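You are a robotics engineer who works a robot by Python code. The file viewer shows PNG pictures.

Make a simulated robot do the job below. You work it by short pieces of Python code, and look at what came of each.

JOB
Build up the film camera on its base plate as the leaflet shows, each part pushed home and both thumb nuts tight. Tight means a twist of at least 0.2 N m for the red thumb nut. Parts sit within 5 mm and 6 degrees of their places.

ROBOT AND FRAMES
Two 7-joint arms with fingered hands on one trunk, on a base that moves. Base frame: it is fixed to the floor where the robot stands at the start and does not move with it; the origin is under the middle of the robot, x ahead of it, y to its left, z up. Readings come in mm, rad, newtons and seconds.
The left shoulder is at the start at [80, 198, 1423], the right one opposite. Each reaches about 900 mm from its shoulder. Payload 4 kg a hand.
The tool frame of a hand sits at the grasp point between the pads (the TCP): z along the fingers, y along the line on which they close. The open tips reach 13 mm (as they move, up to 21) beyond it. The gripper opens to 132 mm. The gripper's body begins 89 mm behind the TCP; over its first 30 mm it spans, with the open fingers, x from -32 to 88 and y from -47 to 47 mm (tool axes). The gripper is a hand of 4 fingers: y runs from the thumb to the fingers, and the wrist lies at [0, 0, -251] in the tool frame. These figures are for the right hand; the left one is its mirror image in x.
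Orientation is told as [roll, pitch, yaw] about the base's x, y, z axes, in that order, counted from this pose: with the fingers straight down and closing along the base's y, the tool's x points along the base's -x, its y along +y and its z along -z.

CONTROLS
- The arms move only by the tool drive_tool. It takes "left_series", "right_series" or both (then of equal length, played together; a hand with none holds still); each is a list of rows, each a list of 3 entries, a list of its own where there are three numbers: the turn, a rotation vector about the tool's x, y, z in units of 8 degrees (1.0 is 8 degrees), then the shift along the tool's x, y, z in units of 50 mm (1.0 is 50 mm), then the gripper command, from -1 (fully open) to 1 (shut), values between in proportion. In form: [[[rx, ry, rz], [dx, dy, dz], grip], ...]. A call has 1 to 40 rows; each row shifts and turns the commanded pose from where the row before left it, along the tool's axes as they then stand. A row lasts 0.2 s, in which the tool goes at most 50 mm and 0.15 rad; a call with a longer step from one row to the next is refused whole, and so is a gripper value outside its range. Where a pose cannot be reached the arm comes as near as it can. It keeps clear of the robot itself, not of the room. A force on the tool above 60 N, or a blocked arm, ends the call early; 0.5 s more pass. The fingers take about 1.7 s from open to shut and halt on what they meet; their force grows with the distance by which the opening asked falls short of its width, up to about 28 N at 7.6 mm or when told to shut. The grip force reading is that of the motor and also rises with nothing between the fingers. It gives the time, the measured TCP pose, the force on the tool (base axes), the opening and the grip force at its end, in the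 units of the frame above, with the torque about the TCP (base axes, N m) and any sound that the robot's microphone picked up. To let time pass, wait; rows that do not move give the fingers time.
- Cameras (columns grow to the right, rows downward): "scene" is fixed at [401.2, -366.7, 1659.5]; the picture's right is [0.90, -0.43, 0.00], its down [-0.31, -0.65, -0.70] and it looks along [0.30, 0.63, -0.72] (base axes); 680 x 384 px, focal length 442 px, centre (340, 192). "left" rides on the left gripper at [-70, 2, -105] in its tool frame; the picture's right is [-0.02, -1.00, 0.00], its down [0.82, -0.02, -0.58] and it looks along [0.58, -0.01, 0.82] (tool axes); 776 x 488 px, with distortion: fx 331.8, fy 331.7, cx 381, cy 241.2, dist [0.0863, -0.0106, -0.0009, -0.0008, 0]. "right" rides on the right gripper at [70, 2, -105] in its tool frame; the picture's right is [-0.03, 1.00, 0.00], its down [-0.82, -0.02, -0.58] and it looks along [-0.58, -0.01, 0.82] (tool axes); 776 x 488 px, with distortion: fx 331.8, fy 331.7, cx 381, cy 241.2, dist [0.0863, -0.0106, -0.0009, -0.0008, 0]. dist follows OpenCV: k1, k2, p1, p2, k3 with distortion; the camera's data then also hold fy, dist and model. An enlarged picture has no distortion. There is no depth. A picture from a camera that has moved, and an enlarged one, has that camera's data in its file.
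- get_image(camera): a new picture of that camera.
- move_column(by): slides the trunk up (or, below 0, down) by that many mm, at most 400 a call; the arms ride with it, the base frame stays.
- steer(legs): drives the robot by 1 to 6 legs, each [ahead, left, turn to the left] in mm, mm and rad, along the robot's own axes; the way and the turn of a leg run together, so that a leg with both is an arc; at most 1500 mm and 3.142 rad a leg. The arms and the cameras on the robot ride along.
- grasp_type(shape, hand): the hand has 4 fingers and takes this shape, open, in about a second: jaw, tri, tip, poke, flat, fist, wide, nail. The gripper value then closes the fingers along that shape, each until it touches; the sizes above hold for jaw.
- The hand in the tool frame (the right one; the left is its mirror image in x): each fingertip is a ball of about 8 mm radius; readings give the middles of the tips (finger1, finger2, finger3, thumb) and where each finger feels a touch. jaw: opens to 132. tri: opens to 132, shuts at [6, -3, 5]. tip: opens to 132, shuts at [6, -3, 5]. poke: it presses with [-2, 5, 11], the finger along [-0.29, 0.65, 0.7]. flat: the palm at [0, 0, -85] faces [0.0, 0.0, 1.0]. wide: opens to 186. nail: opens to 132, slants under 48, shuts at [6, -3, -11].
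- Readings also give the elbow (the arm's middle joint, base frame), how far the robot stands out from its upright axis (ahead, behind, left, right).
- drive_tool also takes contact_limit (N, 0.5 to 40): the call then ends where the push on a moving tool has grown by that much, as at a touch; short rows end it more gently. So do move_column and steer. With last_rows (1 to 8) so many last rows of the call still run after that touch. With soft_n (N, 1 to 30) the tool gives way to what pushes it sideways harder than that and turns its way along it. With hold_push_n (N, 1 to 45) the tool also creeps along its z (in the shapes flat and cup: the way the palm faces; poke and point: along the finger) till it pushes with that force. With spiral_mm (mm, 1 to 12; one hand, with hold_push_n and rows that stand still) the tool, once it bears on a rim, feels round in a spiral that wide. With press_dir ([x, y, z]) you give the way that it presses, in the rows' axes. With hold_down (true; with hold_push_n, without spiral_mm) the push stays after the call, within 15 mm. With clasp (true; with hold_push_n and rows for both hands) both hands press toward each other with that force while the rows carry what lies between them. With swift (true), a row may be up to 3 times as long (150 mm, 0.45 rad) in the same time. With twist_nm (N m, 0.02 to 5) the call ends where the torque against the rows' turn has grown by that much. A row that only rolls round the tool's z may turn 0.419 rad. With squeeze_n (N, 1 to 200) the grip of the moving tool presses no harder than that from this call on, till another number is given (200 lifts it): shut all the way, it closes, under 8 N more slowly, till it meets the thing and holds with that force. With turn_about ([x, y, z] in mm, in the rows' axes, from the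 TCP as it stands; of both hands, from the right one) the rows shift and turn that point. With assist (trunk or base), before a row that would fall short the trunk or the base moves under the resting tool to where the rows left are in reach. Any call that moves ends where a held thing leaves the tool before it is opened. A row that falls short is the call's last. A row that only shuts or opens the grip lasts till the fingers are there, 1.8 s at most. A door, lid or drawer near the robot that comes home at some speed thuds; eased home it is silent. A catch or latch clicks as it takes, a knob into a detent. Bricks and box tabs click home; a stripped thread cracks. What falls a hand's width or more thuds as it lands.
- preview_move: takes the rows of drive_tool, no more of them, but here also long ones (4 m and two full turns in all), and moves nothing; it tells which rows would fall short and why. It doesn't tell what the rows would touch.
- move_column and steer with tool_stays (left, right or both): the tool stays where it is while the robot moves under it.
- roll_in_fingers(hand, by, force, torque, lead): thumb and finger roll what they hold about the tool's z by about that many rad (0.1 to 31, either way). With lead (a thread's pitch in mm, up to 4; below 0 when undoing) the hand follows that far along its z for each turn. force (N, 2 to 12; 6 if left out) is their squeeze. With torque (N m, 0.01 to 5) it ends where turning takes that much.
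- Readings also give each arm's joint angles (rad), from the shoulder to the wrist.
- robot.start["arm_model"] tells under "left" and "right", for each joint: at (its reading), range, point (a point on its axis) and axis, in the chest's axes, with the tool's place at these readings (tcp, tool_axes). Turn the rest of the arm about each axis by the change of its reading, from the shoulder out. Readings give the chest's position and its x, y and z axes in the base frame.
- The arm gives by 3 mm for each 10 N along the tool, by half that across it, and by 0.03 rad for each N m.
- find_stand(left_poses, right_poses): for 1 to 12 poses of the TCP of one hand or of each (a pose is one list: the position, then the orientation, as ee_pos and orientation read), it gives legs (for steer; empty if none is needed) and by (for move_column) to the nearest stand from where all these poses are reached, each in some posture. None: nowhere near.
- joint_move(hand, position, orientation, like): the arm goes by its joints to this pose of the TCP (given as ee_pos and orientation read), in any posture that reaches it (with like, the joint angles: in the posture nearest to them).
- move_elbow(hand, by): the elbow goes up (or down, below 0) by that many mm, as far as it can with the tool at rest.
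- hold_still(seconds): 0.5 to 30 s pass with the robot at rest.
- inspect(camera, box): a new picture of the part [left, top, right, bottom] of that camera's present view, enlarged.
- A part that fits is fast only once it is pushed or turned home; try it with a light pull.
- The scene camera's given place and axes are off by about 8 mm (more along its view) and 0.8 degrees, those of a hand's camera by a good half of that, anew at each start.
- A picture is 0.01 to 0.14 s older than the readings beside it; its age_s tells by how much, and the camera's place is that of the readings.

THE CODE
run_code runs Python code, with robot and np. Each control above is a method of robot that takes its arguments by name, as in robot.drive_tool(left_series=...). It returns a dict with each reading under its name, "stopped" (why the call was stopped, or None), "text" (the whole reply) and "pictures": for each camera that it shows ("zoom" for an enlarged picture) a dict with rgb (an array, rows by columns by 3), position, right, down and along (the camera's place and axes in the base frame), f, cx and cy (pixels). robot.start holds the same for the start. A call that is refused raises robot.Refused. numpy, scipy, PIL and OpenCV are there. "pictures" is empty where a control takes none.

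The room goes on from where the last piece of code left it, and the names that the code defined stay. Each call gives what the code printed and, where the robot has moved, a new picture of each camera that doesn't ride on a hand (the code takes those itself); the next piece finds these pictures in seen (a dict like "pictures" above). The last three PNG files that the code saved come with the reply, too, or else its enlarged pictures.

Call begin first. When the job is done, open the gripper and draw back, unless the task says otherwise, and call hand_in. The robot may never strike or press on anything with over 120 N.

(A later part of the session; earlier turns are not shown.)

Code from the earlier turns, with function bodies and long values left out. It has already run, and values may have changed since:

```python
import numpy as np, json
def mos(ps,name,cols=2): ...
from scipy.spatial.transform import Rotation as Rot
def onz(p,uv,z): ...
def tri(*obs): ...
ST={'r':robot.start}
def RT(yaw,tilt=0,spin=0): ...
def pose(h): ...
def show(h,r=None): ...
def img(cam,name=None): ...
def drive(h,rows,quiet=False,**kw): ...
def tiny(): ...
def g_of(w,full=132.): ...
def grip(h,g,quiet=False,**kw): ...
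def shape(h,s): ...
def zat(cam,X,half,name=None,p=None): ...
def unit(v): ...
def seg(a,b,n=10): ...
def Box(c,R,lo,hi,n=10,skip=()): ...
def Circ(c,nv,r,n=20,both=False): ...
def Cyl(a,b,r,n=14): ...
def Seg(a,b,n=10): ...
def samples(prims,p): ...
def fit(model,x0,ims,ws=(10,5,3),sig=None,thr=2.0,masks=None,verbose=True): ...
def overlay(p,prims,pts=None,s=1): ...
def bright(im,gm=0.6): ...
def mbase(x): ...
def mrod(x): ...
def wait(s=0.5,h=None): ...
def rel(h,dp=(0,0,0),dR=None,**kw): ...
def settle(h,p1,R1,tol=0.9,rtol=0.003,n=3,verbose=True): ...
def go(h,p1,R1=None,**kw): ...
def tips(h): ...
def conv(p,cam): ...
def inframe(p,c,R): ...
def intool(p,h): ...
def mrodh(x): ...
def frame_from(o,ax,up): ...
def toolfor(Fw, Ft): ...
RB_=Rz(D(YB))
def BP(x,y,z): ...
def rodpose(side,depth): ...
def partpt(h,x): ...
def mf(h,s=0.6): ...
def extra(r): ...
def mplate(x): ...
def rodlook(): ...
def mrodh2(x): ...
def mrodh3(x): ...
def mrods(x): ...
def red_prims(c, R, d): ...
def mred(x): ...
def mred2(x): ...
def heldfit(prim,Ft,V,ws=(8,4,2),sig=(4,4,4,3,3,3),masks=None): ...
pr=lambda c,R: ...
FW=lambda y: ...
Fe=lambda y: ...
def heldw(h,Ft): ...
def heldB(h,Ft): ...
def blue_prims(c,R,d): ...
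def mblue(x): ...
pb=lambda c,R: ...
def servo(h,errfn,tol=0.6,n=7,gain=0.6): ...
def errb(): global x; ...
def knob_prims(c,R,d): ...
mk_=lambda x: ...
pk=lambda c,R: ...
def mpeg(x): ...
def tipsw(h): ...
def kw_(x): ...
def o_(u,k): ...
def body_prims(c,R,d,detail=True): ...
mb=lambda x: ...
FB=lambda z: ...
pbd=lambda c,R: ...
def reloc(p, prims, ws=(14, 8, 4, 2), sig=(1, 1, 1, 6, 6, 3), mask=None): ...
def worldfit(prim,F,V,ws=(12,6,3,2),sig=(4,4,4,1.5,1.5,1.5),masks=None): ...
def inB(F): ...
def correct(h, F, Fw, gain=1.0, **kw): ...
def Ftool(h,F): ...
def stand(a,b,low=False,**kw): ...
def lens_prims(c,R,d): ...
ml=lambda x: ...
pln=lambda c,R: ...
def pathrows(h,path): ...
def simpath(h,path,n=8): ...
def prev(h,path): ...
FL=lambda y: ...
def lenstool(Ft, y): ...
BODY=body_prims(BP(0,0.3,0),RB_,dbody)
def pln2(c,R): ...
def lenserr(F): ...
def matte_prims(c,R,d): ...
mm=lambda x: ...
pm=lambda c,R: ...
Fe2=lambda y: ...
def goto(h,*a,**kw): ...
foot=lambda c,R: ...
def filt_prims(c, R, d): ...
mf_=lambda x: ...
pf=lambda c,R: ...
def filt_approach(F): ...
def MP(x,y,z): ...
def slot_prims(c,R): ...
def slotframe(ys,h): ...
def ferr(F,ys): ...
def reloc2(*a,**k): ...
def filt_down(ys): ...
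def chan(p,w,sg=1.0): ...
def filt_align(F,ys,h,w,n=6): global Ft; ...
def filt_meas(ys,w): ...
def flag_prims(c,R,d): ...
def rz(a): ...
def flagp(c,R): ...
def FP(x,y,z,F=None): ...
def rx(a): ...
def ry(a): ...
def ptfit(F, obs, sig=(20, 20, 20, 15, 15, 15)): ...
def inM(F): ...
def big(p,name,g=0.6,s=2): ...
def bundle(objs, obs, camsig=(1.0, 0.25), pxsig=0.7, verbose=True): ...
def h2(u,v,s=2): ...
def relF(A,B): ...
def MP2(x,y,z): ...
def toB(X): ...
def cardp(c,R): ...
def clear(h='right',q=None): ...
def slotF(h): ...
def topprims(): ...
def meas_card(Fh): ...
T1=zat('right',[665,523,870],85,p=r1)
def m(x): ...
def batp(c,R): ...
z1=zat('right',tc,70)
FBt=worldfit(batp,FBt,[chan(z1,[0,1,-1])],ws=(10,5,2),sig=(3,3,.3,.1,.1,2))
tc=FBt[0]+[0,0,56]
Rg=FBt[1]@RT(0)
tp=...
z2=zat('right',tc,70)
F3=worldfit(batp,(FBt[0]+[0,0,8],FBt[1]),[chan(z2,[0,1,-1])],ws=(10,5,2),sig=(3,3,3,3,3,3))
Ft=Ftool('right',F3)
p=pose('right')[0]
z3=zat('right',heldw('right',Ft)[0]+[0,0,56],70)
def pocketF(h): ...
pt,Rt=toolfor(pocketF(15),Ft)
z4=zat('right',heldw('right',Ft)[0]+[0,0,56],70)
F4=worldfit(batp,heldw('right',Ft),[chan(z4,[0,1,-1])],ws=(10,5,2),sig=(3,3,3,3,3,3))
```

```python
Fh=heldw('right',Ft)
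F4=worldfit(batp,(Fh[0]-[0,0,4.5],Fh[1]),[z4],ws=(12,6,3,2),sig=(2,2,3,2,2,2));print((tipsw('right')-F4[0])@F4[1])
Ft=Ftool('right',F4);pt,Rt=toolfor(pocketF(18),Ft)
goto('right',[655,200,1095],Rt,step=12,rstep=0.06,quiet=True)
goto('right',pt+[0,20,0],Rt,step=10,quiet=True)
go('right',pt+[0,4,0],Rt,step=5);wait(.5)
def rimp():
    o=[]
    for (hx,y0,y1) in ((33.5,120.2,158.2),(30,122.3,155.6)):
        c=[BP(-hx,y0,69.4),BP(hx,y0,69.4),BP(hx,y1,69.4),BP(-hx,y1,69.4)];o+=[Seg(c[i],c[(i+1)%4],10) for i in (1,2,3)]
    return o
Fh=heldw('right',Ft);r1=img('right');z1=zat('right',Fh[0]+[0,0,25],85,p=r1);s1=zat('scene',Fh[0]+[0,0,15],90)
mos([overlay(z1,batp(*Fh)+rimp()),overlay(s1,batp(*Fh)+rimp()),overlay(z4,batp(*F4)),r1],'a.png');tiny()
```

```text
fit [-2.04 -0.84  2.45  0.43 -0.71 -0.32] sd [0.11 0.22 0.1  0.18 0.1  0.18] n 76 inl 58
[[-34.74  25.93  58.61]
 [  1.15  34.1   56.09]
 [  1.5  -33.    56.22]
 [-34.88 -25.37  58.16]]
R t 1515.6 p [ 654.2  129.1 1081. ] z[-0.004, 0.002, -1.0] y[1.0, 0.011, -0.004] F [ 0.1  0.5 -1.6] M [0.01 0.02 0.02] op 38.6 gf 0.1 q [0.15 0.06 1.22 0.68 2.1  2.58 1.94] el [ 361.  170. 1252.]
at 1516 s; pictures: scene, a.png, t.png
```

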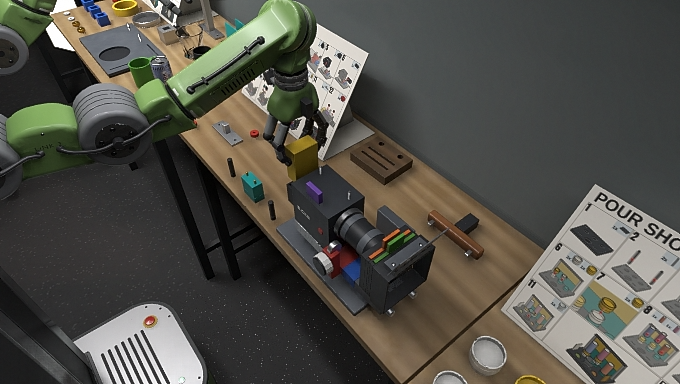

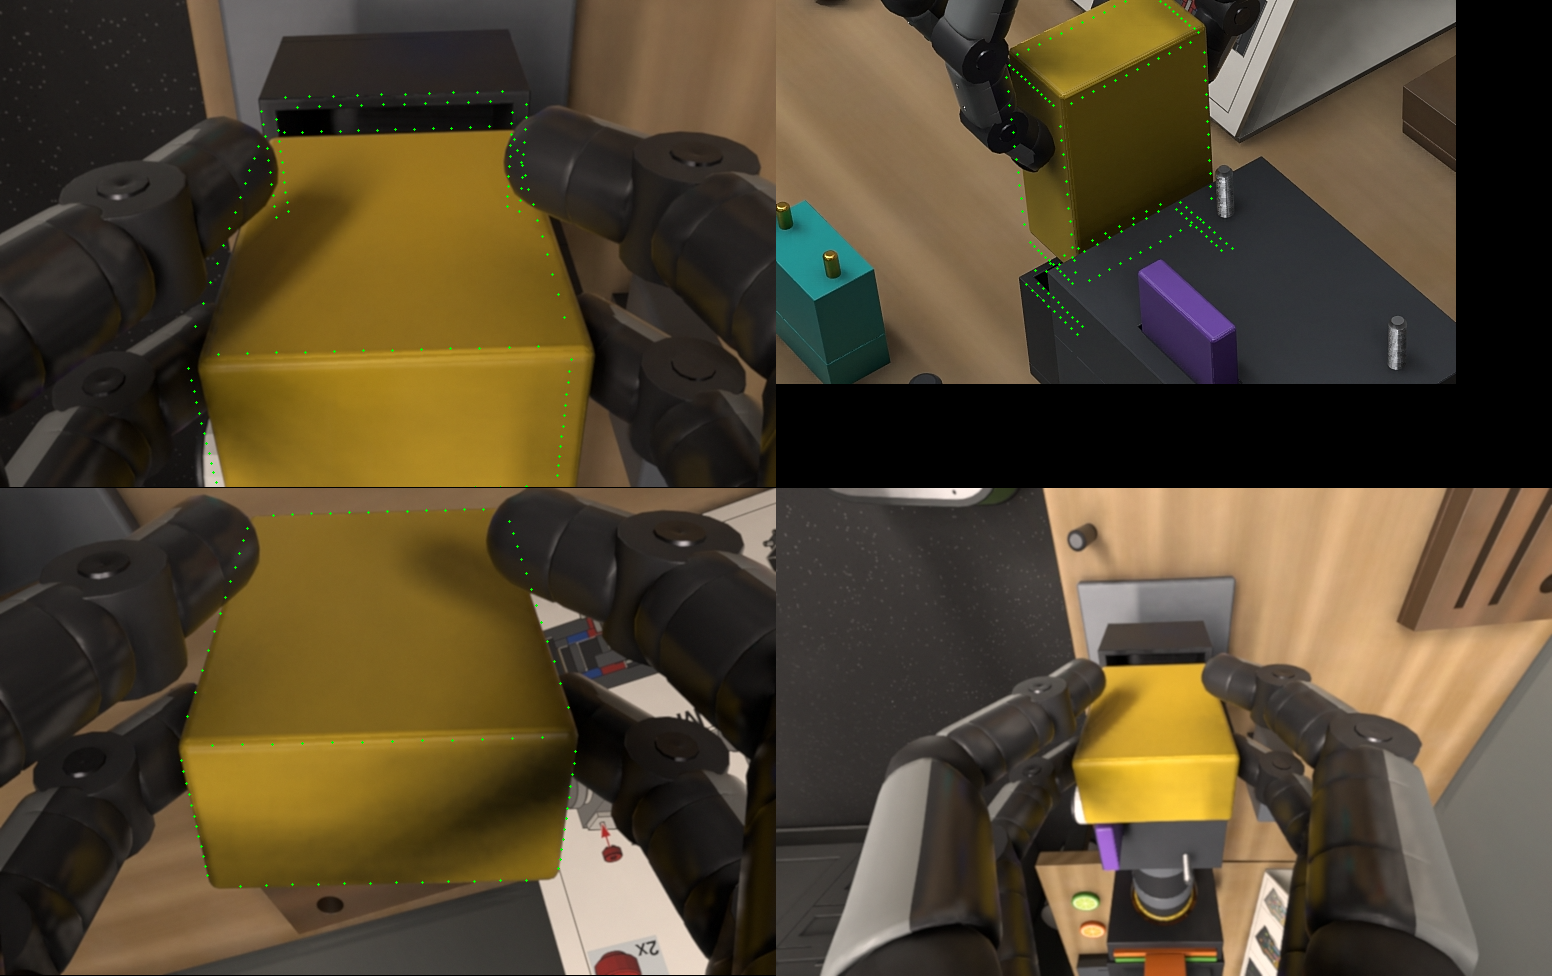

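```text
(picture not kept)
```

```python
YEL=[0,1,-1]
def meas_bat(Fh,h=25):
    z1=zat('right',Fh[0]+[0,0,h],95);s1=zat('scene',Fh[0]+[0,0,h+10],110)
    a=reloc2(s1,BODY,ws=(8,4,2));print(a.round(1))
    F=worldfit(batp,Fh,[z1,s1],ws=(18,10,5,3,2),sig=(3,3,3,3,3,3))
    mos([overlay(z1,batp(*F)+rimp()),overlay(s1,batp(*F)+BODY)],'a.png')
    print('bottom',toB(F[0])-[0,139,69.4],'rot',np.degrees(Rot.from_matrix(F[1]@pocketF(0)[1].T).as_rotvec()));return F
F=meas_bat(heldw('right',Ft),35);tiny()
```

```text
[-0.1 -0.3  0.2  0.6 -0.3 -0.5]
fit [ 1.34  0.29  2.77 -0.28  0.9   0.19] sd [0.12 0.1  0.06 0.08 0.1  0.14] n 163 inl 112
bottom [-0.13  2.96 21.58] rot [-0.45  0.85  0.33]
at 1516 s; pictures: a.png, t.png
```

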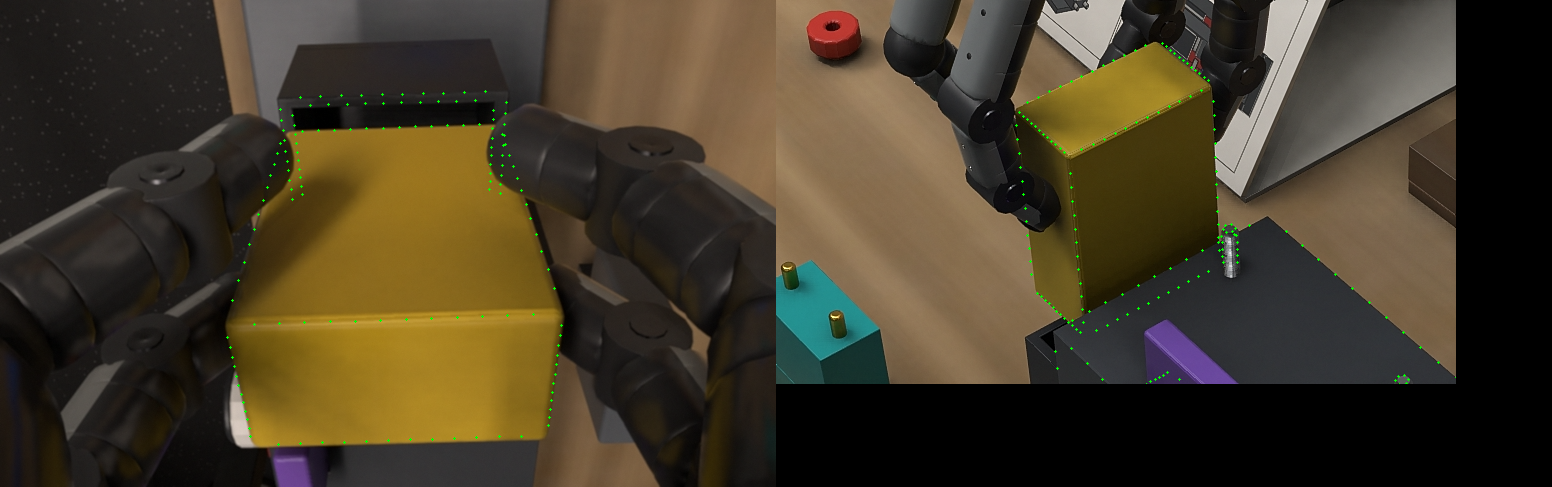

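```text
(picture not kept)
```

```python
Ft=Ftool('right',F)
correct('right',F,pocketF(6),step=3,rstep=0.03);wait(.8)
F=meas_bat(heldw('right',Ft),35);Ft=Ftool('right',F)
e=pocketF(5)[0]-F[0]
if np.abs(e[:2]).max()>0.7:
    rel('right',[e[0]*.7,e[1]*.7,-1],quiet=True);wait(.6);F=meas_bat(heldw('right',Ft),35);Ft=Ftool('right',F)
tiny()
```

```text
[-0.  -0.6  0.4  0.5 -0.5  0. ]
fit [-0.97 -0.24 -0.51 -0.21 -0.69 -0.08] sd [0.11 0.09 0.06 0.08 0.1  0.15] n 165 inl 110
bottom [1.19 0.39 6.16] rot [ 0.09 -0.52 -0.2 ]
[ 0.  -0.6  0.3  0.6 -0.5 -0.6]
fit [-0.62  0.68  0.2   0.13  0.27 -0.06] sd [0.14 0.09 0.06 0.07 0.12 0.15] n 157 inl 107
bottom [0.16 0.25 5.07] rot [ 0.22 -0.25 -0.26]
at 1520 s; pictures: scene, a.png, t.png
```

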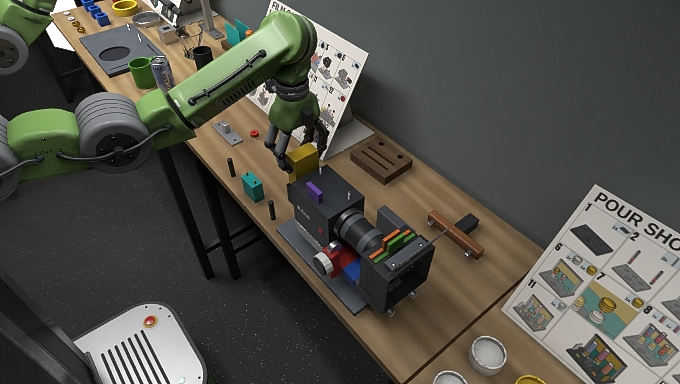

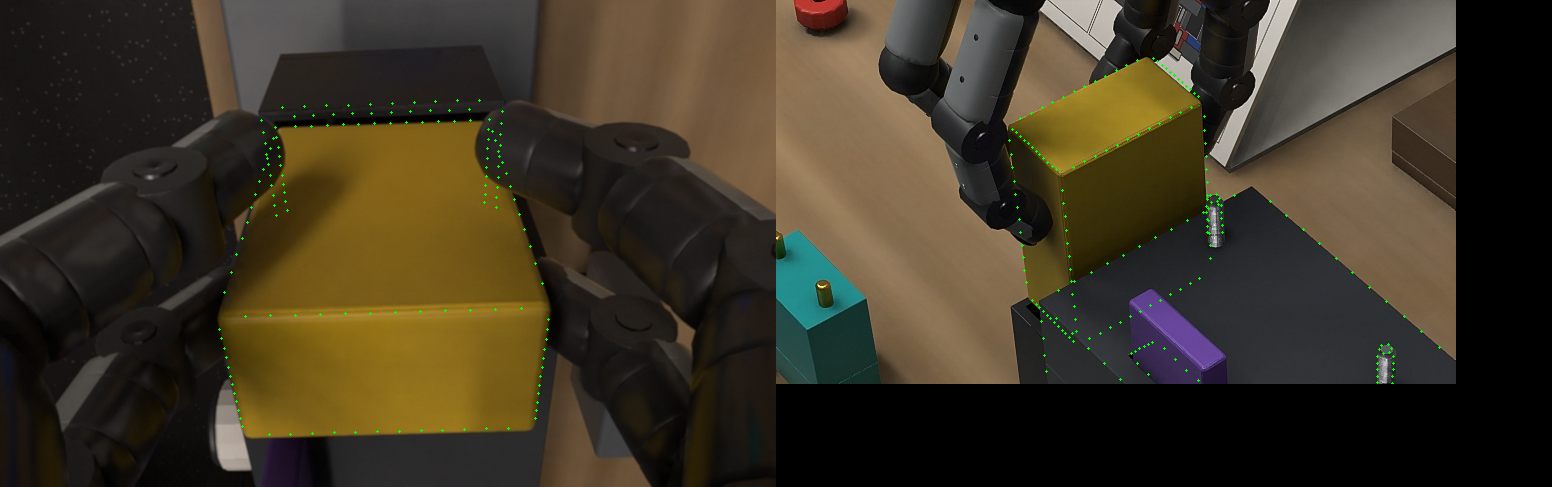

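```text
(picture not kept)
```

```python
r=rel('right',[0,0,-14],step=1.5,contact_limit=3);print(toB(heldw('right',Ft)[0]),mf('right'))
if not r['stopped']:
    r=rel('right',[0,0,-40],step=2,contact_limit=4);print(toB(heldw('right',Ft)[0]),mf('right'))
wait(.5);F=meas_bat(heldw('right',Ft),50);tiny()
```

```text
R t 1522.0 p [ 654.5  123.2 1050.7] z[0.008, 0.015, -1.0] y[1.0, 0.003, 0.008] F [-0.1  0.4 -1.6] M [0.02 0.01 0.02] op 38.6 gf 0.1 q [0.17 0.05 1.1  0.77 2.19 2.48 2.01] el [ 355.  170. 1231.] 
[  0.59 138.52  59.77] [-0.13  0.1  -2.44]
R t 1527.0 p [ 654.4  124.7 1018.9] z[0.008, 0.013, -1.0] y[1.0, 0.003, 0.008] F [-0.9 -0.7 -1.6] M [0.   0.01 0.06] op 38.6 gf 0.0 q [0.16 0.06 0.99 0.82 2.26 2.39 2.08] el [ 354.  170. 1214.] STOP stopped in row 19 (right hand): the force on the tool changed by as much as was asked; the commanded pose now lies on the row's line, as far along as the tool got
[  0.48 139.98  28.  ] [-0.09 -1.84 -2.87]
[-0.1 -1.1  0.5  0.7 -0.8 -0.6]
fit [ 1.07 -2.3   1.41 -2.   -0.27  0.38] sd [0.17 0.23 0.06 0.17 0.14 0.18] n 120 inl 94
bottom [  1.46  -1.88 -40.74] rot [-1.72 -0.4   0.24]
at 1528 s; pictures: scene, a.png, t.png
```

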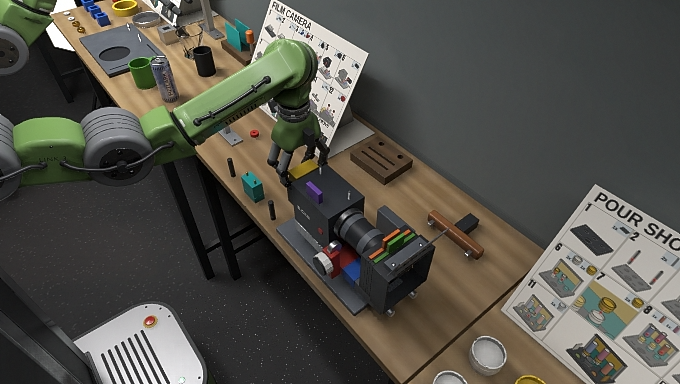

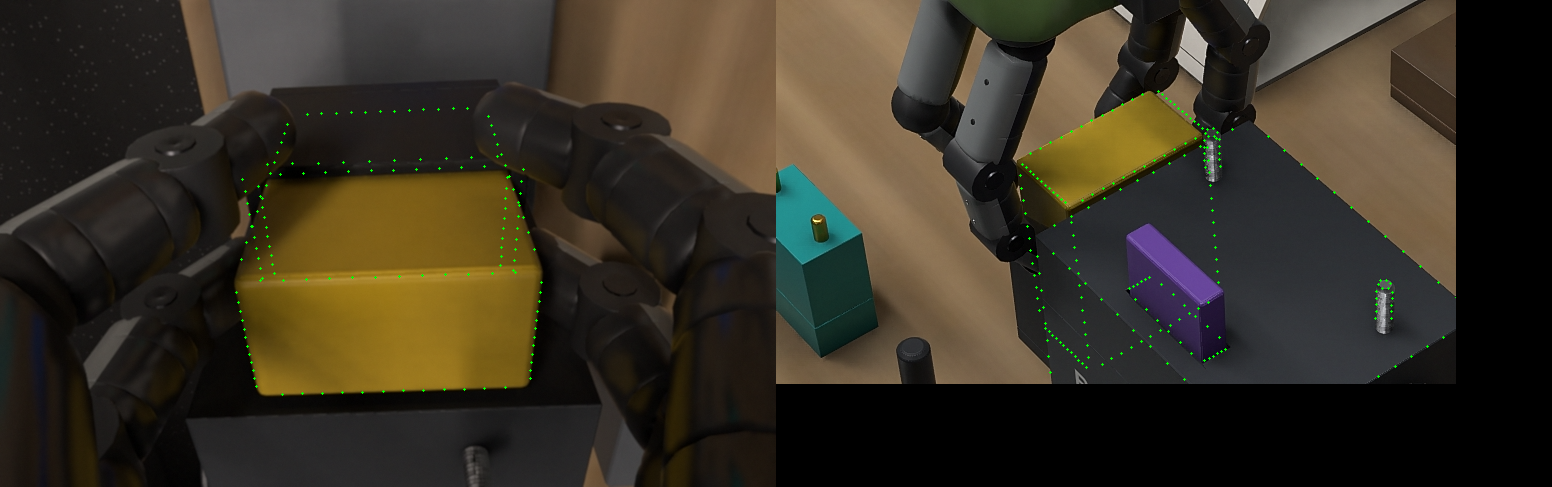

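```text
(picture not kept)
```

```python
r=rel('right',[0,-1,-6],step=1,contact_limit=5);print(toB(heldw('right',Ft)[0]),mf('right'))
drive('right',[[[0,0,0],[0,0,0],float(g_of(w))] for w in (44,52,60,72)],quiet=True,squeeze_n=200);wait(.5)
rel('right',[0,0,42],step=6,quiet=True);wait(.5)
F=meas_bat((pocketF(-42)[0],pocketF(0)[1]),50);top=toB(F[0])[2]+80.2
grip('right',g_of(14),quiet=True)
tp=tipsw('right');e=BP(0,139,top+13)-(tp[1]+tp[2])/2;print(e);rel('right',e,step=3,quiet=True)
r=rel('right',[0,0,-10],step=1,contact_limit=3,quiet=True)
for i in range(5):
    r=rel('right',[0,0,-1.5],step=1,quiet=True);f=mf('right');print(toB(tipsw('right')[1:3].mean(0)),f,[l for l in r['text'].split('\n') if 'sound' in l or 'click' in l])
    if f[2]>12:break
rel('right',[0,0,25],step=5,quiet=True);grip('right',g_of(70),quiet=True);wait(.5)
F=meas_bat(F,60);tiny()
```

```text
R t 1530.1 p [ 653.3  123.3 1018.8] z[0.007, 0.014, -1.0] y[1.0, 0.003, 0.007] F [-0.3  0.3 -0.5] M [0.   0.01 0.  ] op 38.4 gf 0.1 q [0.16 0.06 0.99 0.83 2.26 2.39 2.08] el [ 349.  171. 1212.] STOP stopped in row 7 (right hand): the force on the tool changed by as much as was asked; the commanded pose now lies on the row's line, as far along as the tool got
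[ -0.65 138.66  27.88] [ 0.01 -0.21 -1.42]
[-0.1 -1.1  0.6  0.7 -0.7 -0.6]
fit [ 1.78 -3.53 -0.16 -1.91 -0.47  0.05] sd [0.21 0.33 0.09 0.22 0.17 0.19] n 124 inl 71
bottom [  1.75  -3.54 -42.16] rot [-1.91 -0.47  0.05]
[-0.4  -0.25 -5.66]
R t 1542.8 p [ 653.   124.6 1053.4] z[0.008, 0.013, -1.0] y[1.0, 0.004, 0.008] F [ 0.  -0.3  1.3] M [-0.01  0.02  0.  ] op 13.2 gf 0.0 q [0.16 0.06 1.1  0.79 2.15 2.53 1.97] el [ 357.  172. 1224.] STOP stopped in row 5 (right hand): the force on the tool changed by as much as was asked; the commanded pose now lies on the row's line, as far along as the tool got
[ -0.36 137.93 117.7 ] [-0.38 -1.11  3.36] []
[ -0.72 137.99 117.86] [-1.44 -1.08  7.81] []
[ -0.95 139.29 116.61] [-1.33 -2.15  8.71] []
[ -0.77 139.16 116.78] [-0.72 -0.76  9.8 ] []
[ -0.67 139.12 116.71] [-1.1  -0.2  13.23] []
[ 0.  -1.   0.5  0.6 -0.8 -0.8]
fit [-0.67  0.09 -0.17 -0.21  0.01  0.05] sd [0.21 0.33 0.1  0.22 0.17 0.19] n 124 inl 69
bottom [  1.08  -3.45 -42.33] rot [-2.11 -0.46  0.11]
at 1553 s; pictures: scene, a.png, t.png
```

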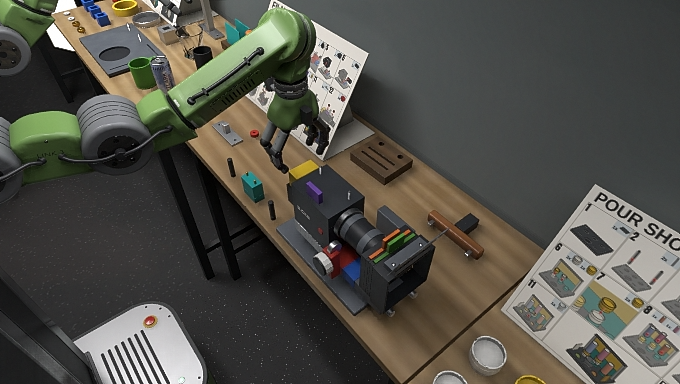

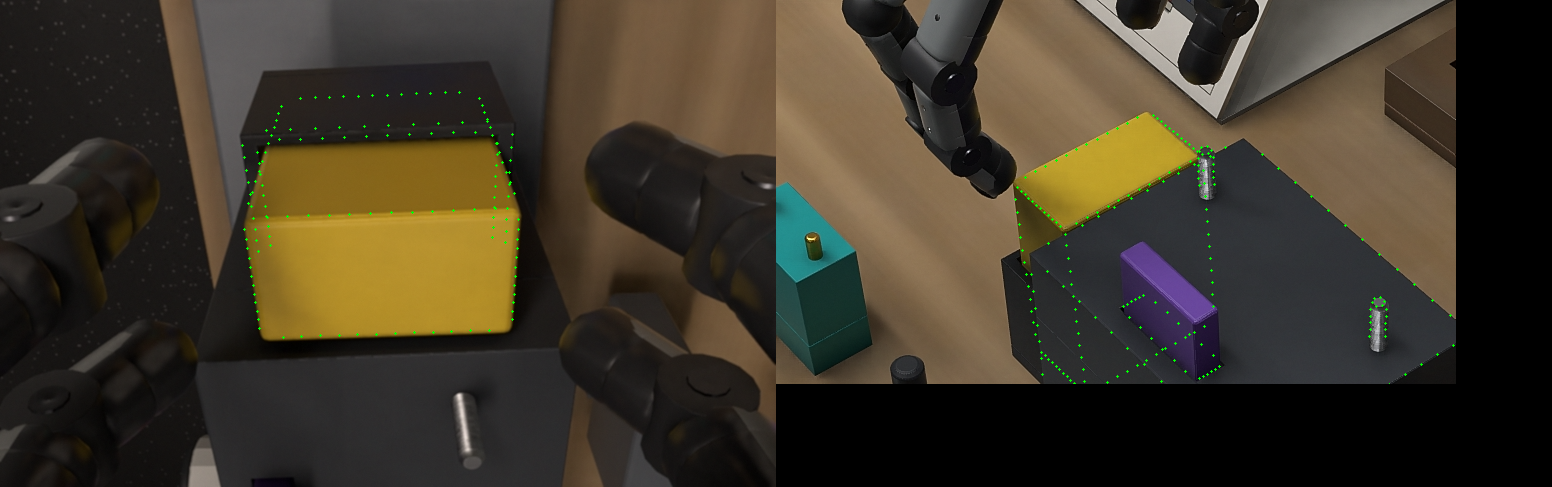

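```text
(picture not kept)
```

```python
goto('right',[660,170,1115],step=15,quiet=True)
goto('right',[660,200,1110],RT(-45,5),g=g_of(100),quiet=True)
stand(110,640)
goto('right',[660,520,1000],RT(-45,5),quiet=True);wait(1)
T2=zat('right',[665,523,870],85)
goto('right',[670,520,960],RT(0,0),quiet=True);wait(1)
r1=img('right');T3=zat('right',[665,523,870],80,p=r1);show('right')
mos([T1,T2,T3,r1],'a.png');tiny()
```

```text
base [107.99 636.04   0.04] None chest [ 111.96  630.76 1433.3 ]
R t 1564.4 p [671.5 522.5 962.9] z[-0.0, -0.001, -1.0] y[0.002, 1.0, -0.001] F [0.3 0.7 0.1] M [-0.02  0.04  0.  ] op 100.5 gf 0.1 q [-0.18  0.09  1.    0.59  2.44  2.08  1.04] el [ 366.  470. 1218.]
at 1564 s; pictures: scene, a.png, t.png
```

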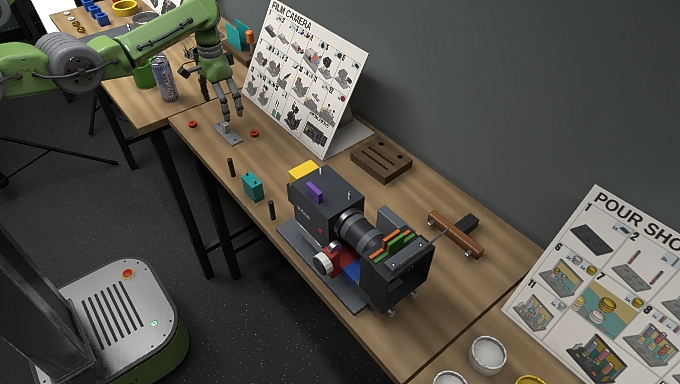

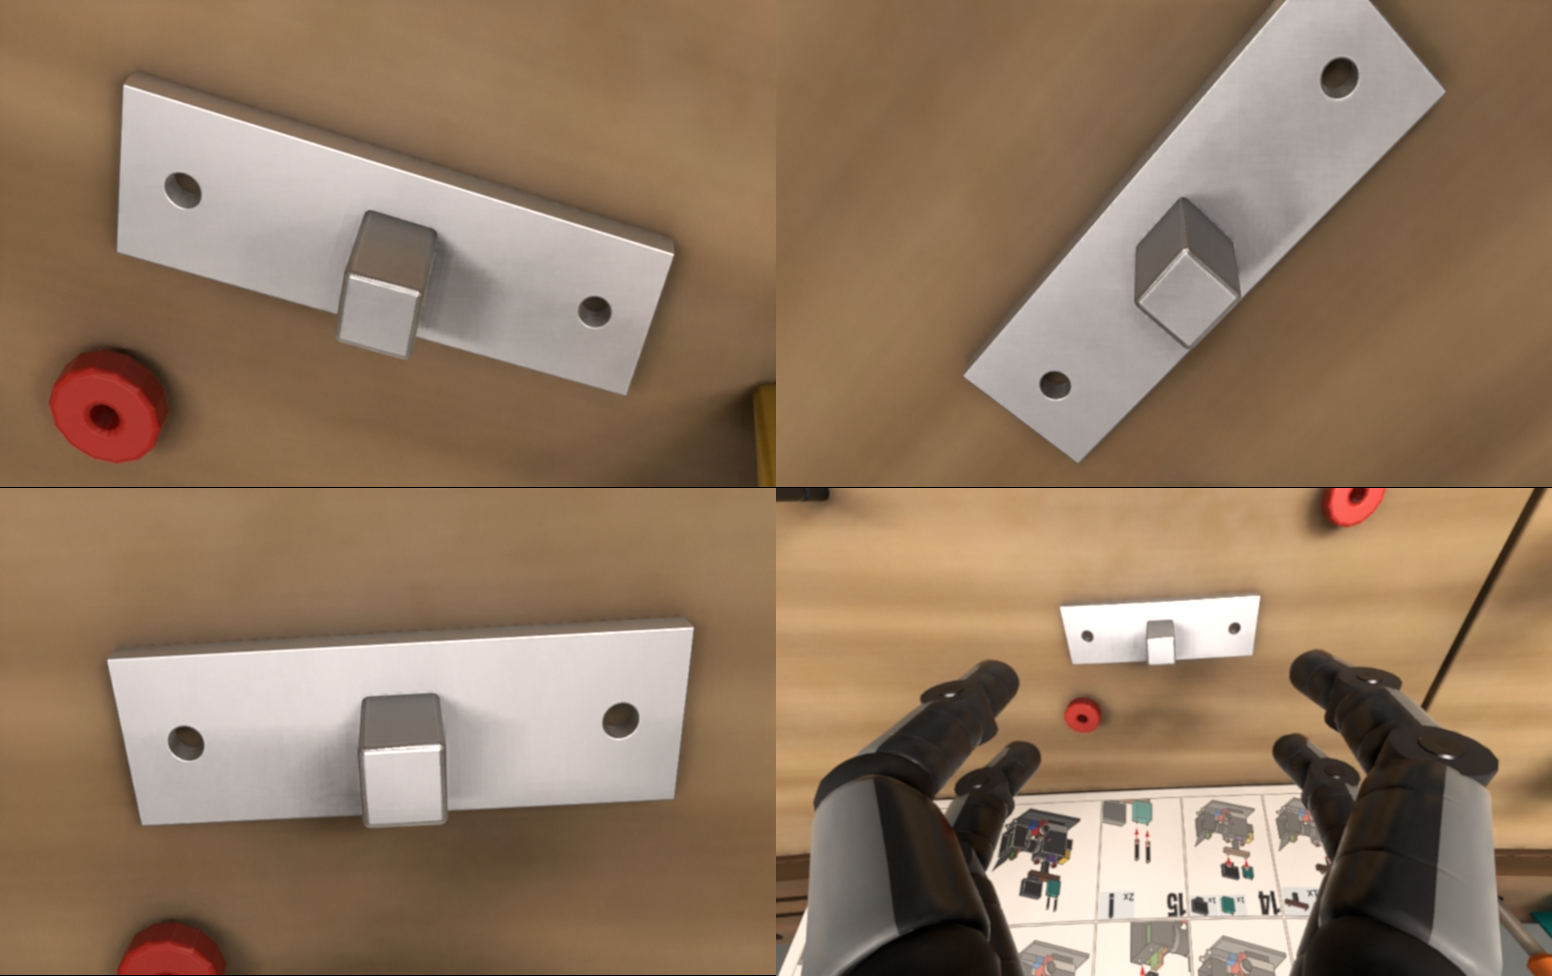

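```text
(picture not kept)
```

```python
a=tri((T1,(183,190)),(T2,(279,384)),(T3,(186,256)));b=tri((T1,(594,311)),(T2,(563,77)),(T3,(620,233)));c=tri((T1,(379,317)),(T2,(411,296)),(T3,(403,300)));print(a,b,c)
def plate_prims(c,R,d):
    w,L,t,hs,hr,pw,pl,ph,px,py=d;c=np.array(c,float)
    o=[Box(c,R,[-w/2,-L/2,-t],[w/2,L/2,0],12),Box(c+R@[px,py,0],R,[-pw/2,-pl/2,0],[pw/2,pl/2,ph],6)]
    for s in(-1,1):o.append(Circ(c+R@[0,s*hs,0],R[:,2],hr,16))
    return o
cc=(a[0]+b[0])/2;d=b[0]-a[0]
def m(x): return plate_prims(x[:3],rz(x[3]),x[4:])
x=fit(m,[*cc,np.degrees(np.arctan2(-d[0],d[1])),40,116,6,45,3.6,16,16,c[0][2]-cc[2],0,0],[T1,T2,T3],ws=(10,6,3,2),sig=[3]*14)
mos([overlay(p,m(x)) for p in (T1,T2,T3)],'a.png')
```

```text
(array([668.2 , 481.18, 870.67]), [0.15, 1.4, 1.43]) (array([666.43, 569.86, 871.55]), [0.16, 1.48, 1.33]) (array([667.1 , 525.86, 900.62]), [0.17, 1.04, 1.19])
fit [665.72 525.68 874.51   0.94  36.36 112.41   5.47  43.99   3.54  16.05  14.74  27.08   1.41   0.06] sd [0.07 0.03 0.14 0.04 0.13 0.09 0.2  0.05 0.03 0.09 0.07 0.21 0.08 0.05] n 351 inl 227
at 1564 s; pictures: a.png
```

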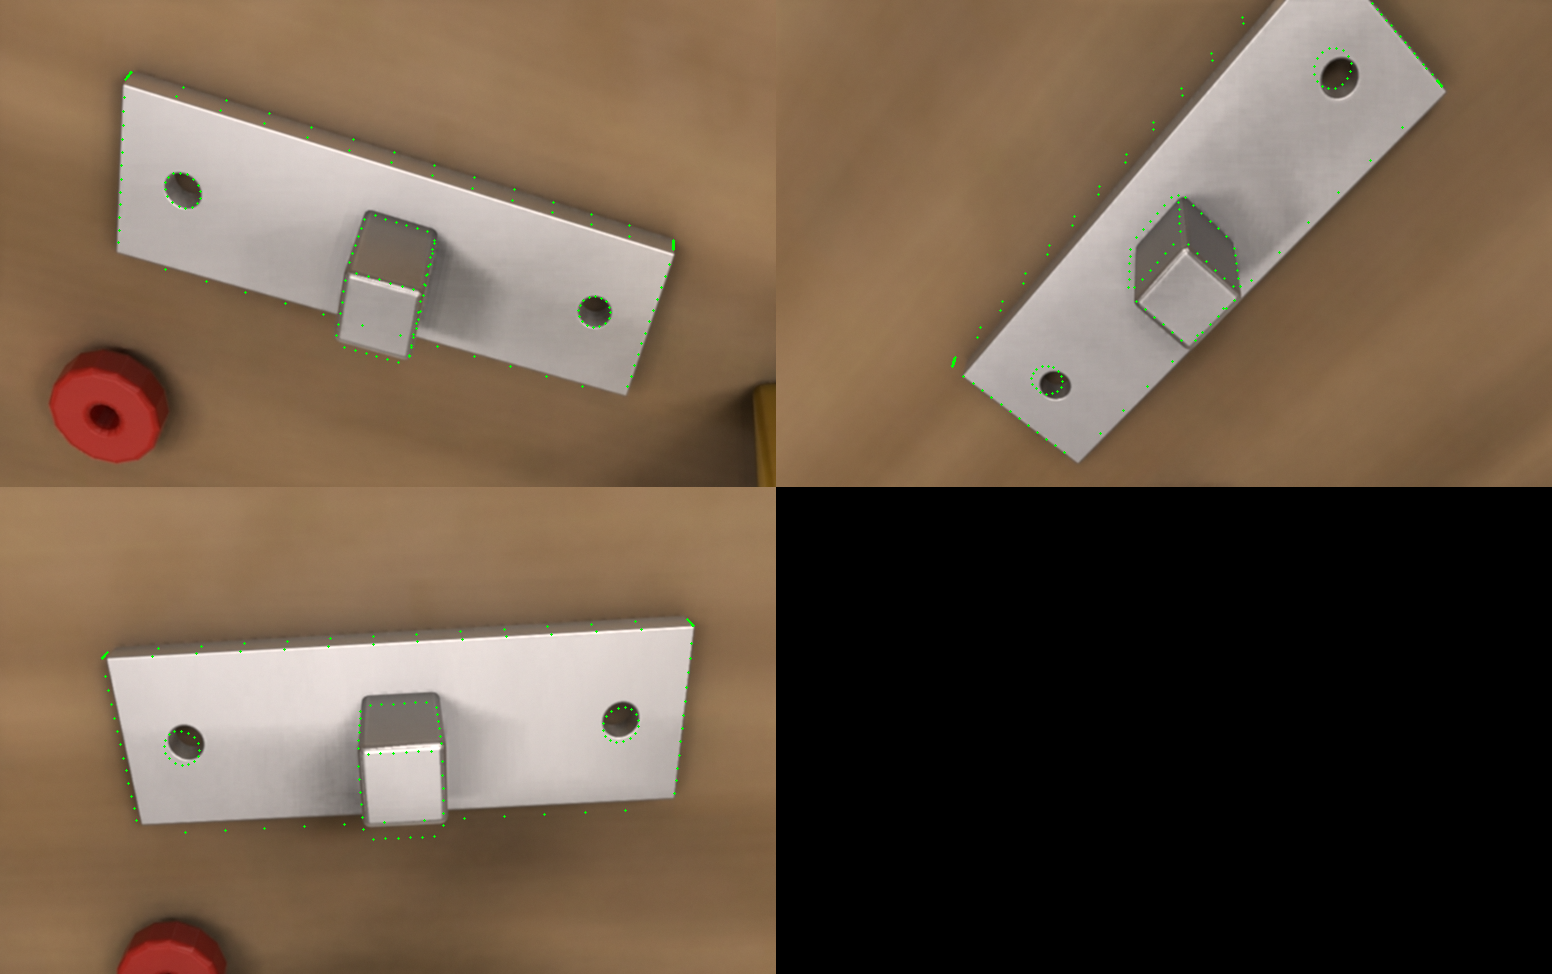

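```python
for p,uvs in ((T1,((183,190),(594,311))),(T2,((279,384),(563,77))),(T3,((186,256),(620,233)))):
    a,b=[onz(p,u,868) for u in uvs];cc=(a+b)/2;d=b-a;print(cc,np.linalg.norm(d))
    x=fit(m,[*cc,np.degrees(np.arctan2(-d[0],d[1])),36,114.8,6,44.93,3.6,16,16,30,0,0],[p],ws=(6,3,2),sig=[3,3,3,3,3,3,2,0.01,1,1,1,3,.05,.05])
    p['x']=x
mos([overlay(p,m(p['x'])) for p in (T1,T2,T3)],'a.png')
```

```text
[668.7  525.47 868.  ] 89.90007111764308
fit [668.47 525.57 868.53   0.93  35.52 115.45   7.38  44.93   3.61  15.28  15.7   29.87  -0.     0.01] sd [0.18 0.03 0.38 0.05 0.11 0.17 0.21 0.01 0.04 0.12 0.09 0.18 0.05 0.04] n 167 inl 155
[669.56 524.25 868.  ] 89.89830880161092
fit [669.61 524.21 868.37   0.95  35.34 115.39   0.89  44.93   3.62  15.28  15.21  29.99  -0.02   0.02] sd [0.09 0.08 0.32 0.05 0.11 0.17 0.45 0.01 0.04 0.1  0.1  0.21 0.04 0.04] n 172 inl 162
[667.03 526.12 868.  ] 89.60980514846736
fit [666.99 526.12 867.53   0.89  35.51 115.43   7.7   44.93   3.64  15.33  15.71  29.79  -0.01  -0.  ] sd [0.09 0.03 0.25 0.04 0.1  0.16 0.31 0.01 0.04 0.11 0.09 0.21 0.05 0.04] n 156 inl 150
at 1564 s; pictures: a.png
```

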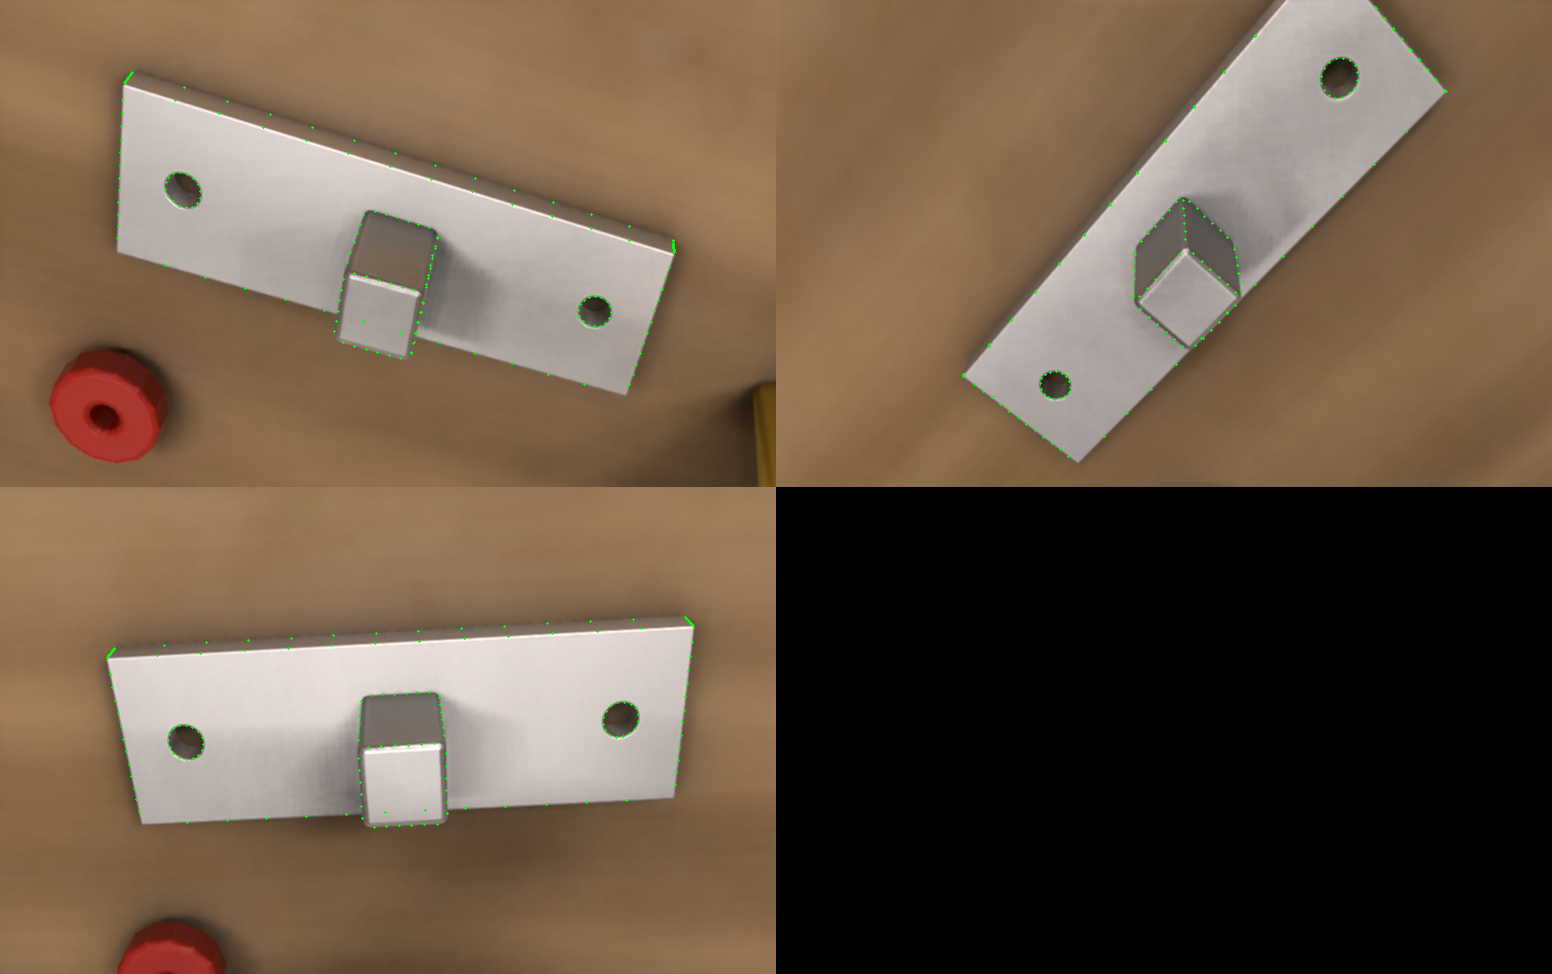

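```python
PD=[35.5,115.45,7.7,44.93,3.62,15.5,15.6,29.9,0,0]
def platep(c,R): return plate_prims(c,R,PD)
FPl=(np.array(T3['x'][:3]),rz(0.9))
Rg=RT(0.9,0,0);tip=Rg@np.array([18,0,5.]);tc=FPl[0]+[0,0,17]
goto('right',tc+[0,0,35]-tip,Rg,g=g_of(34),step=10,quiet=True);settle('right',tc+[0,0,30]-tip,Rg);wait(.6)
z1=zat('right',FPl[0],75);FPl=worldfit(platep,FPl,[z1],ws=(12,6,3,2),sig=(3,3,2,.2,.2,2));tc=FPl[0]+[0,0,17]
tp=tipsw('right');r=rel('right',tc-(tp[0]+tp[3])/2,step=4,contact_limit=3,quiet=True)
for i in range(3):
    tp=tipsw('right');e=tc-(tp[0]+tp[3])/2;print(e)
    if np.abs(e).max()<1.0:break
    r=rel('right',e*0.6,step=2,quiet=True)
grip('right',g_of(8),squeeze_n=10);grip('right',1,squeeze_n=10);wait(.5);print(((tipsw('right')-FPl[0])@FPl[1]).round(1).tolist(),ST['r']['right_touch'],mf('right'))
rel('right',[0,0,10],step=4);wait(.5);print(mf('right'))
z2=zat('right',FPl[0],75);F3=worldfit(platep,(FPl[0]+[0,0,9],FPl[1]),[z2],ws=(12,6,3,2),sig=(3,3,3,3,3,3))
wait(3);z3=zat('right',FPl[0],75);F4=worldfit(platep,F3,[z3],ws=(8,4,2),sig=(3,3,3,3,3,3))
mos([overlay(z1,platep(*FPl)),overlay(z2,platep(*F3)),overlay(z3,platep(*F3))],'a.png');tiny()
```

```text
R t 1567.3 p [684.3 526.  918.8] z[-0.005, 0.002, -1.0] y[-0.015, 1.0, 0.002] F [0.8 0.1 0.1] M [0.02 0.03 0.01] op 33.0 gf 0.1 q [-0.18  0.21  0.81  0.55  2.53  1.92  1.12] el [ 382.  471. 1206.] 
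fit [ 1.92  0.19 -0.17 -0.13  0.14  0.02] sd [0.04 0.03 0.09 0.07 0.11 0.05] n 147 inl 119
[-0.23 -1.96 -1.63]
[ 0.   -0.53 -0.13]
R t 1571.8 p [687.1 527.1 889.6] z[-0.004, 0.002, -1.0] y[-0.015, 1.0, 0.002] F [0.2 0.1 0.1] M [-0.01 -0.03  0.01] op 10.0 gf 9.1 q [-0.18  0.27  0.69  0.53  2.58  1.81  1.17] el [ 389.  473. 1200.] 
R t 1572.2 p [687.1 527.2 889.6] z[-0.004, 0.002, -1.0] y[-0.015, 1.0, 0.002] F [0.6 1.  0.3] M [ 0.01 -0.01 -0.01] op 9.8 gf 10.0 q [-0.18  0.27  0.69  0.53  2.58  1.81  1.17] el [ 389.  473. 1200.] 
[[0.4, 14.2, 17.4], [36.6, 6.2, 19.9], [36.2, -6.5, 20.5], [0.4, -12.6, 16.9]] [[17.3, 9.1, 4.7], None, None, [18.2, -7.2, 4.7]] [-0.4  -0.13  0.03]
R t 1574.4 p [686.3 527.3 900.5] z[-0.004, 0.002, -1.0] y[-0.015, 1.0, 0.002] F [-0.6 -0.5 -1.1] M [0.02 0.01 0.01] op 9.8 gf 10.2 q [-0.18  0.25  0.73  0.54  2.56  1.85  1.15] el [ 387.  472. 1201.] 
[-0.05 -0.04 -0.99]
fit [-0.56  1.25  1.05 -0.76  0.14 -0.44] sd [0.05 0.04 0.13 0.09 0.15 0.06] n 120 inl 77
fit [-0.68  0.34  1.73  1.   -0.33  0.53] sd [0.03 0.03 0.07 0.06 0.13 0.04] n 142 inl 120
at 1578 s; pictures: scene, a.png, t.png
```

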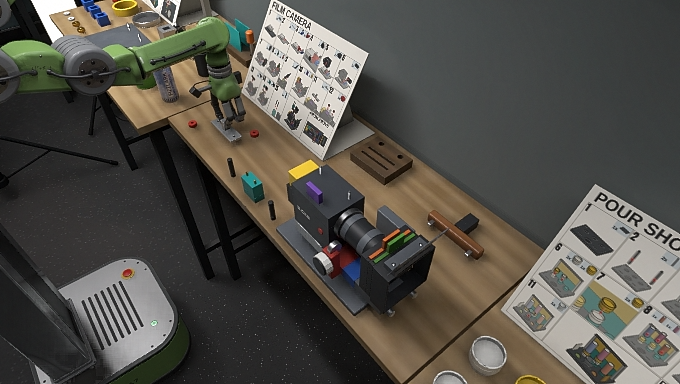

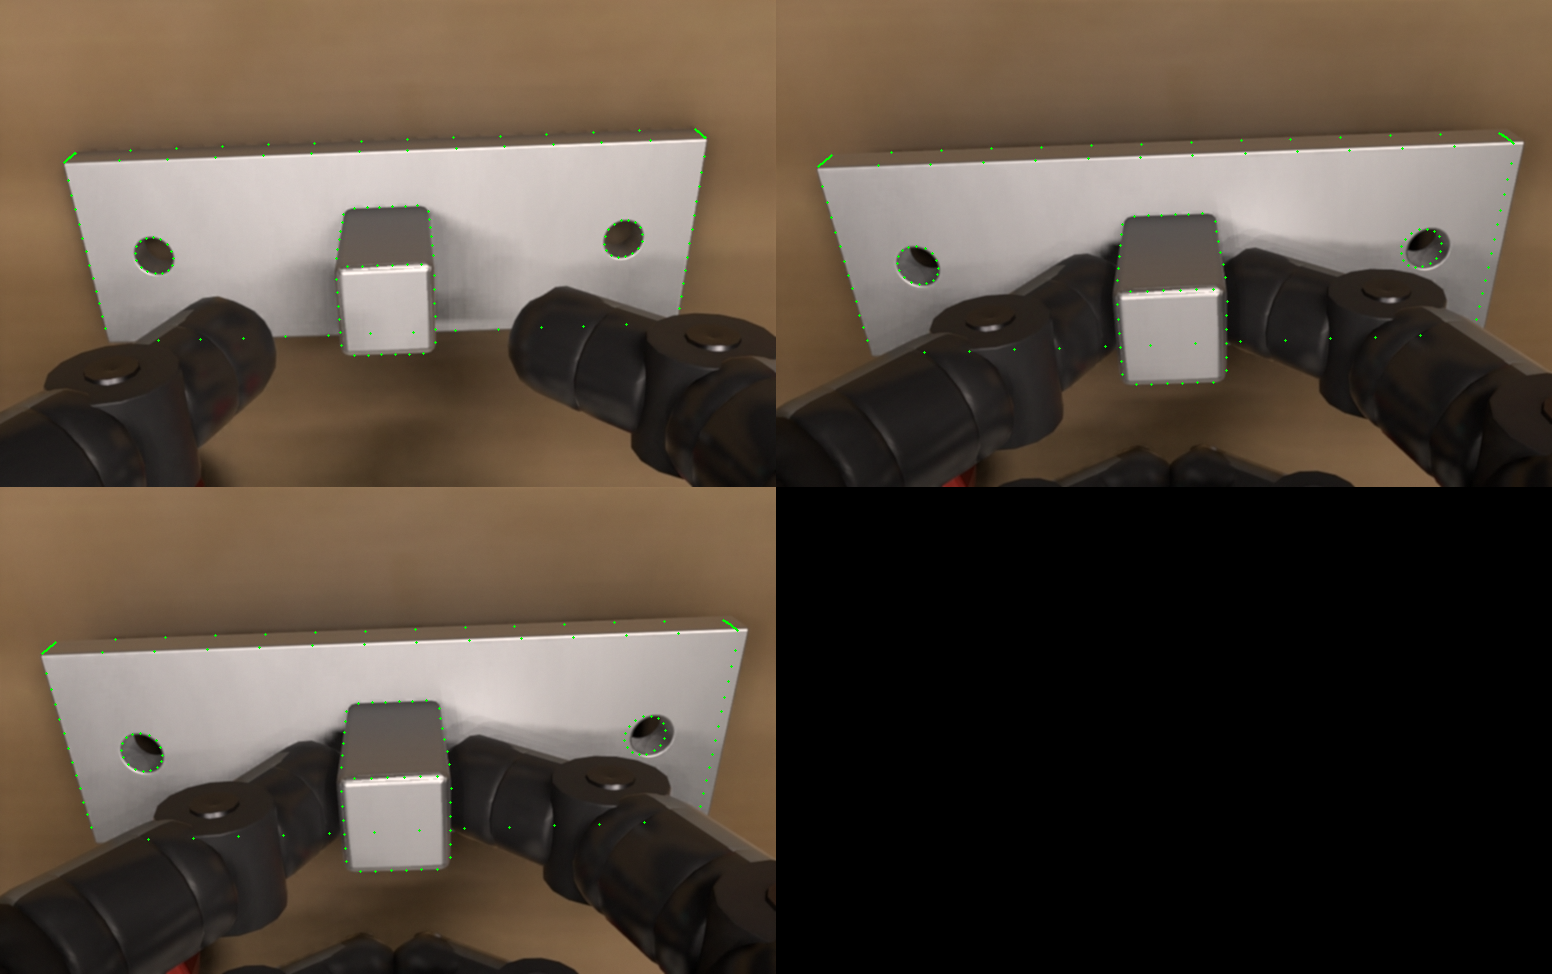

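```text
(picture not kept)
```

```python
Ft=Ftool('right',F4)
goto('right',[690,480,1030],step=15,quiet=True);goto('right',[690,450,1125],step=15,quiet=True)
stand(110,260);show('right')
def plateF(h): return (BP(18,60.08,109.8+7.7+h),RB_)
pt,Rt=toolfor(plateF(30),Ft)
goto('right',pt+[0,0,10],Rt,step=10,quiet=True);go('right',pt,Rt,step=5);wait(.8)
def studp(): 
    o=[]
    for s in (15.15,105.01): o+=[Cyl(BP(18,s,111),BP(18,s,127),2.9,6)]
    return o
def meas_plate(Fh):
    z1=zat('right',Fh[0]-[10,0,10],90);s1=zat('scene',Fh[0]-[0,0,10],110)
    a=reloc2(s1,BODY,ws=(8,4,2));print(a.round(1))
    F=worldfit(platep,Fh,[z1,s1],ws=(16,8,4,2),sig=(3,3,3,3,3,3))
    mos([overlay(z1,platep(*F)+BODY),overlay(s1,platep(*F)+BODY)],'a.png')
    print('pos',toB(F[0])-[18,60.08,117.5],'rot',np.degrees(Rot.from_matrix(F[1]@RB_.T).as_rotvec()));return F
F=meas_plate(heldw('right',Ft));tiny()
```

```text
base [108.74 250.87  -0.48] None chest [ 111.17  253.26 1431.  ]
R t 1586.3 p [ 689.2   68.7 1128.8] z[-0.003, -0.0, -1.0] y[-0.014, 1.0, 0.0] F [ 0.3  0.1 -1. ] M [-0.03 -0.03  0.  ] op 10.3 gf 9.8 q [-0.03  0.21  1.37  0.36  2.13  2.53  0.58] el [ 390.   58. 1303.] 
R t 1589.6 p [ 691.4   28.9 1098.2] z[-0.006, 0.001, -1.0] y[-0.005, 1.0, 0.001] F [-0.2 -0.1 -0.9] M [-0.01 -0.02 -0.01] op 10.3 gf 10.2 q [0.04 0.19 1.29 0.43 2.2  2.45 0.57] el [ 390.   44. 1289.] 
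[-0.2 -0.9  0.4  0.6 -0.6 -0.4]
fit [ 0.81  0.38 -1.7   1.87 -0.78 -0.29] sd [0.04 0.04 0.08 0.06 0.18 0.04] n 306 inl 201
pos [ 0.96  0.71 27.67] rot [ 1.92 -0.72 -0.4 ]
at 1590 s; pictures: scene, a.png, t.png
```

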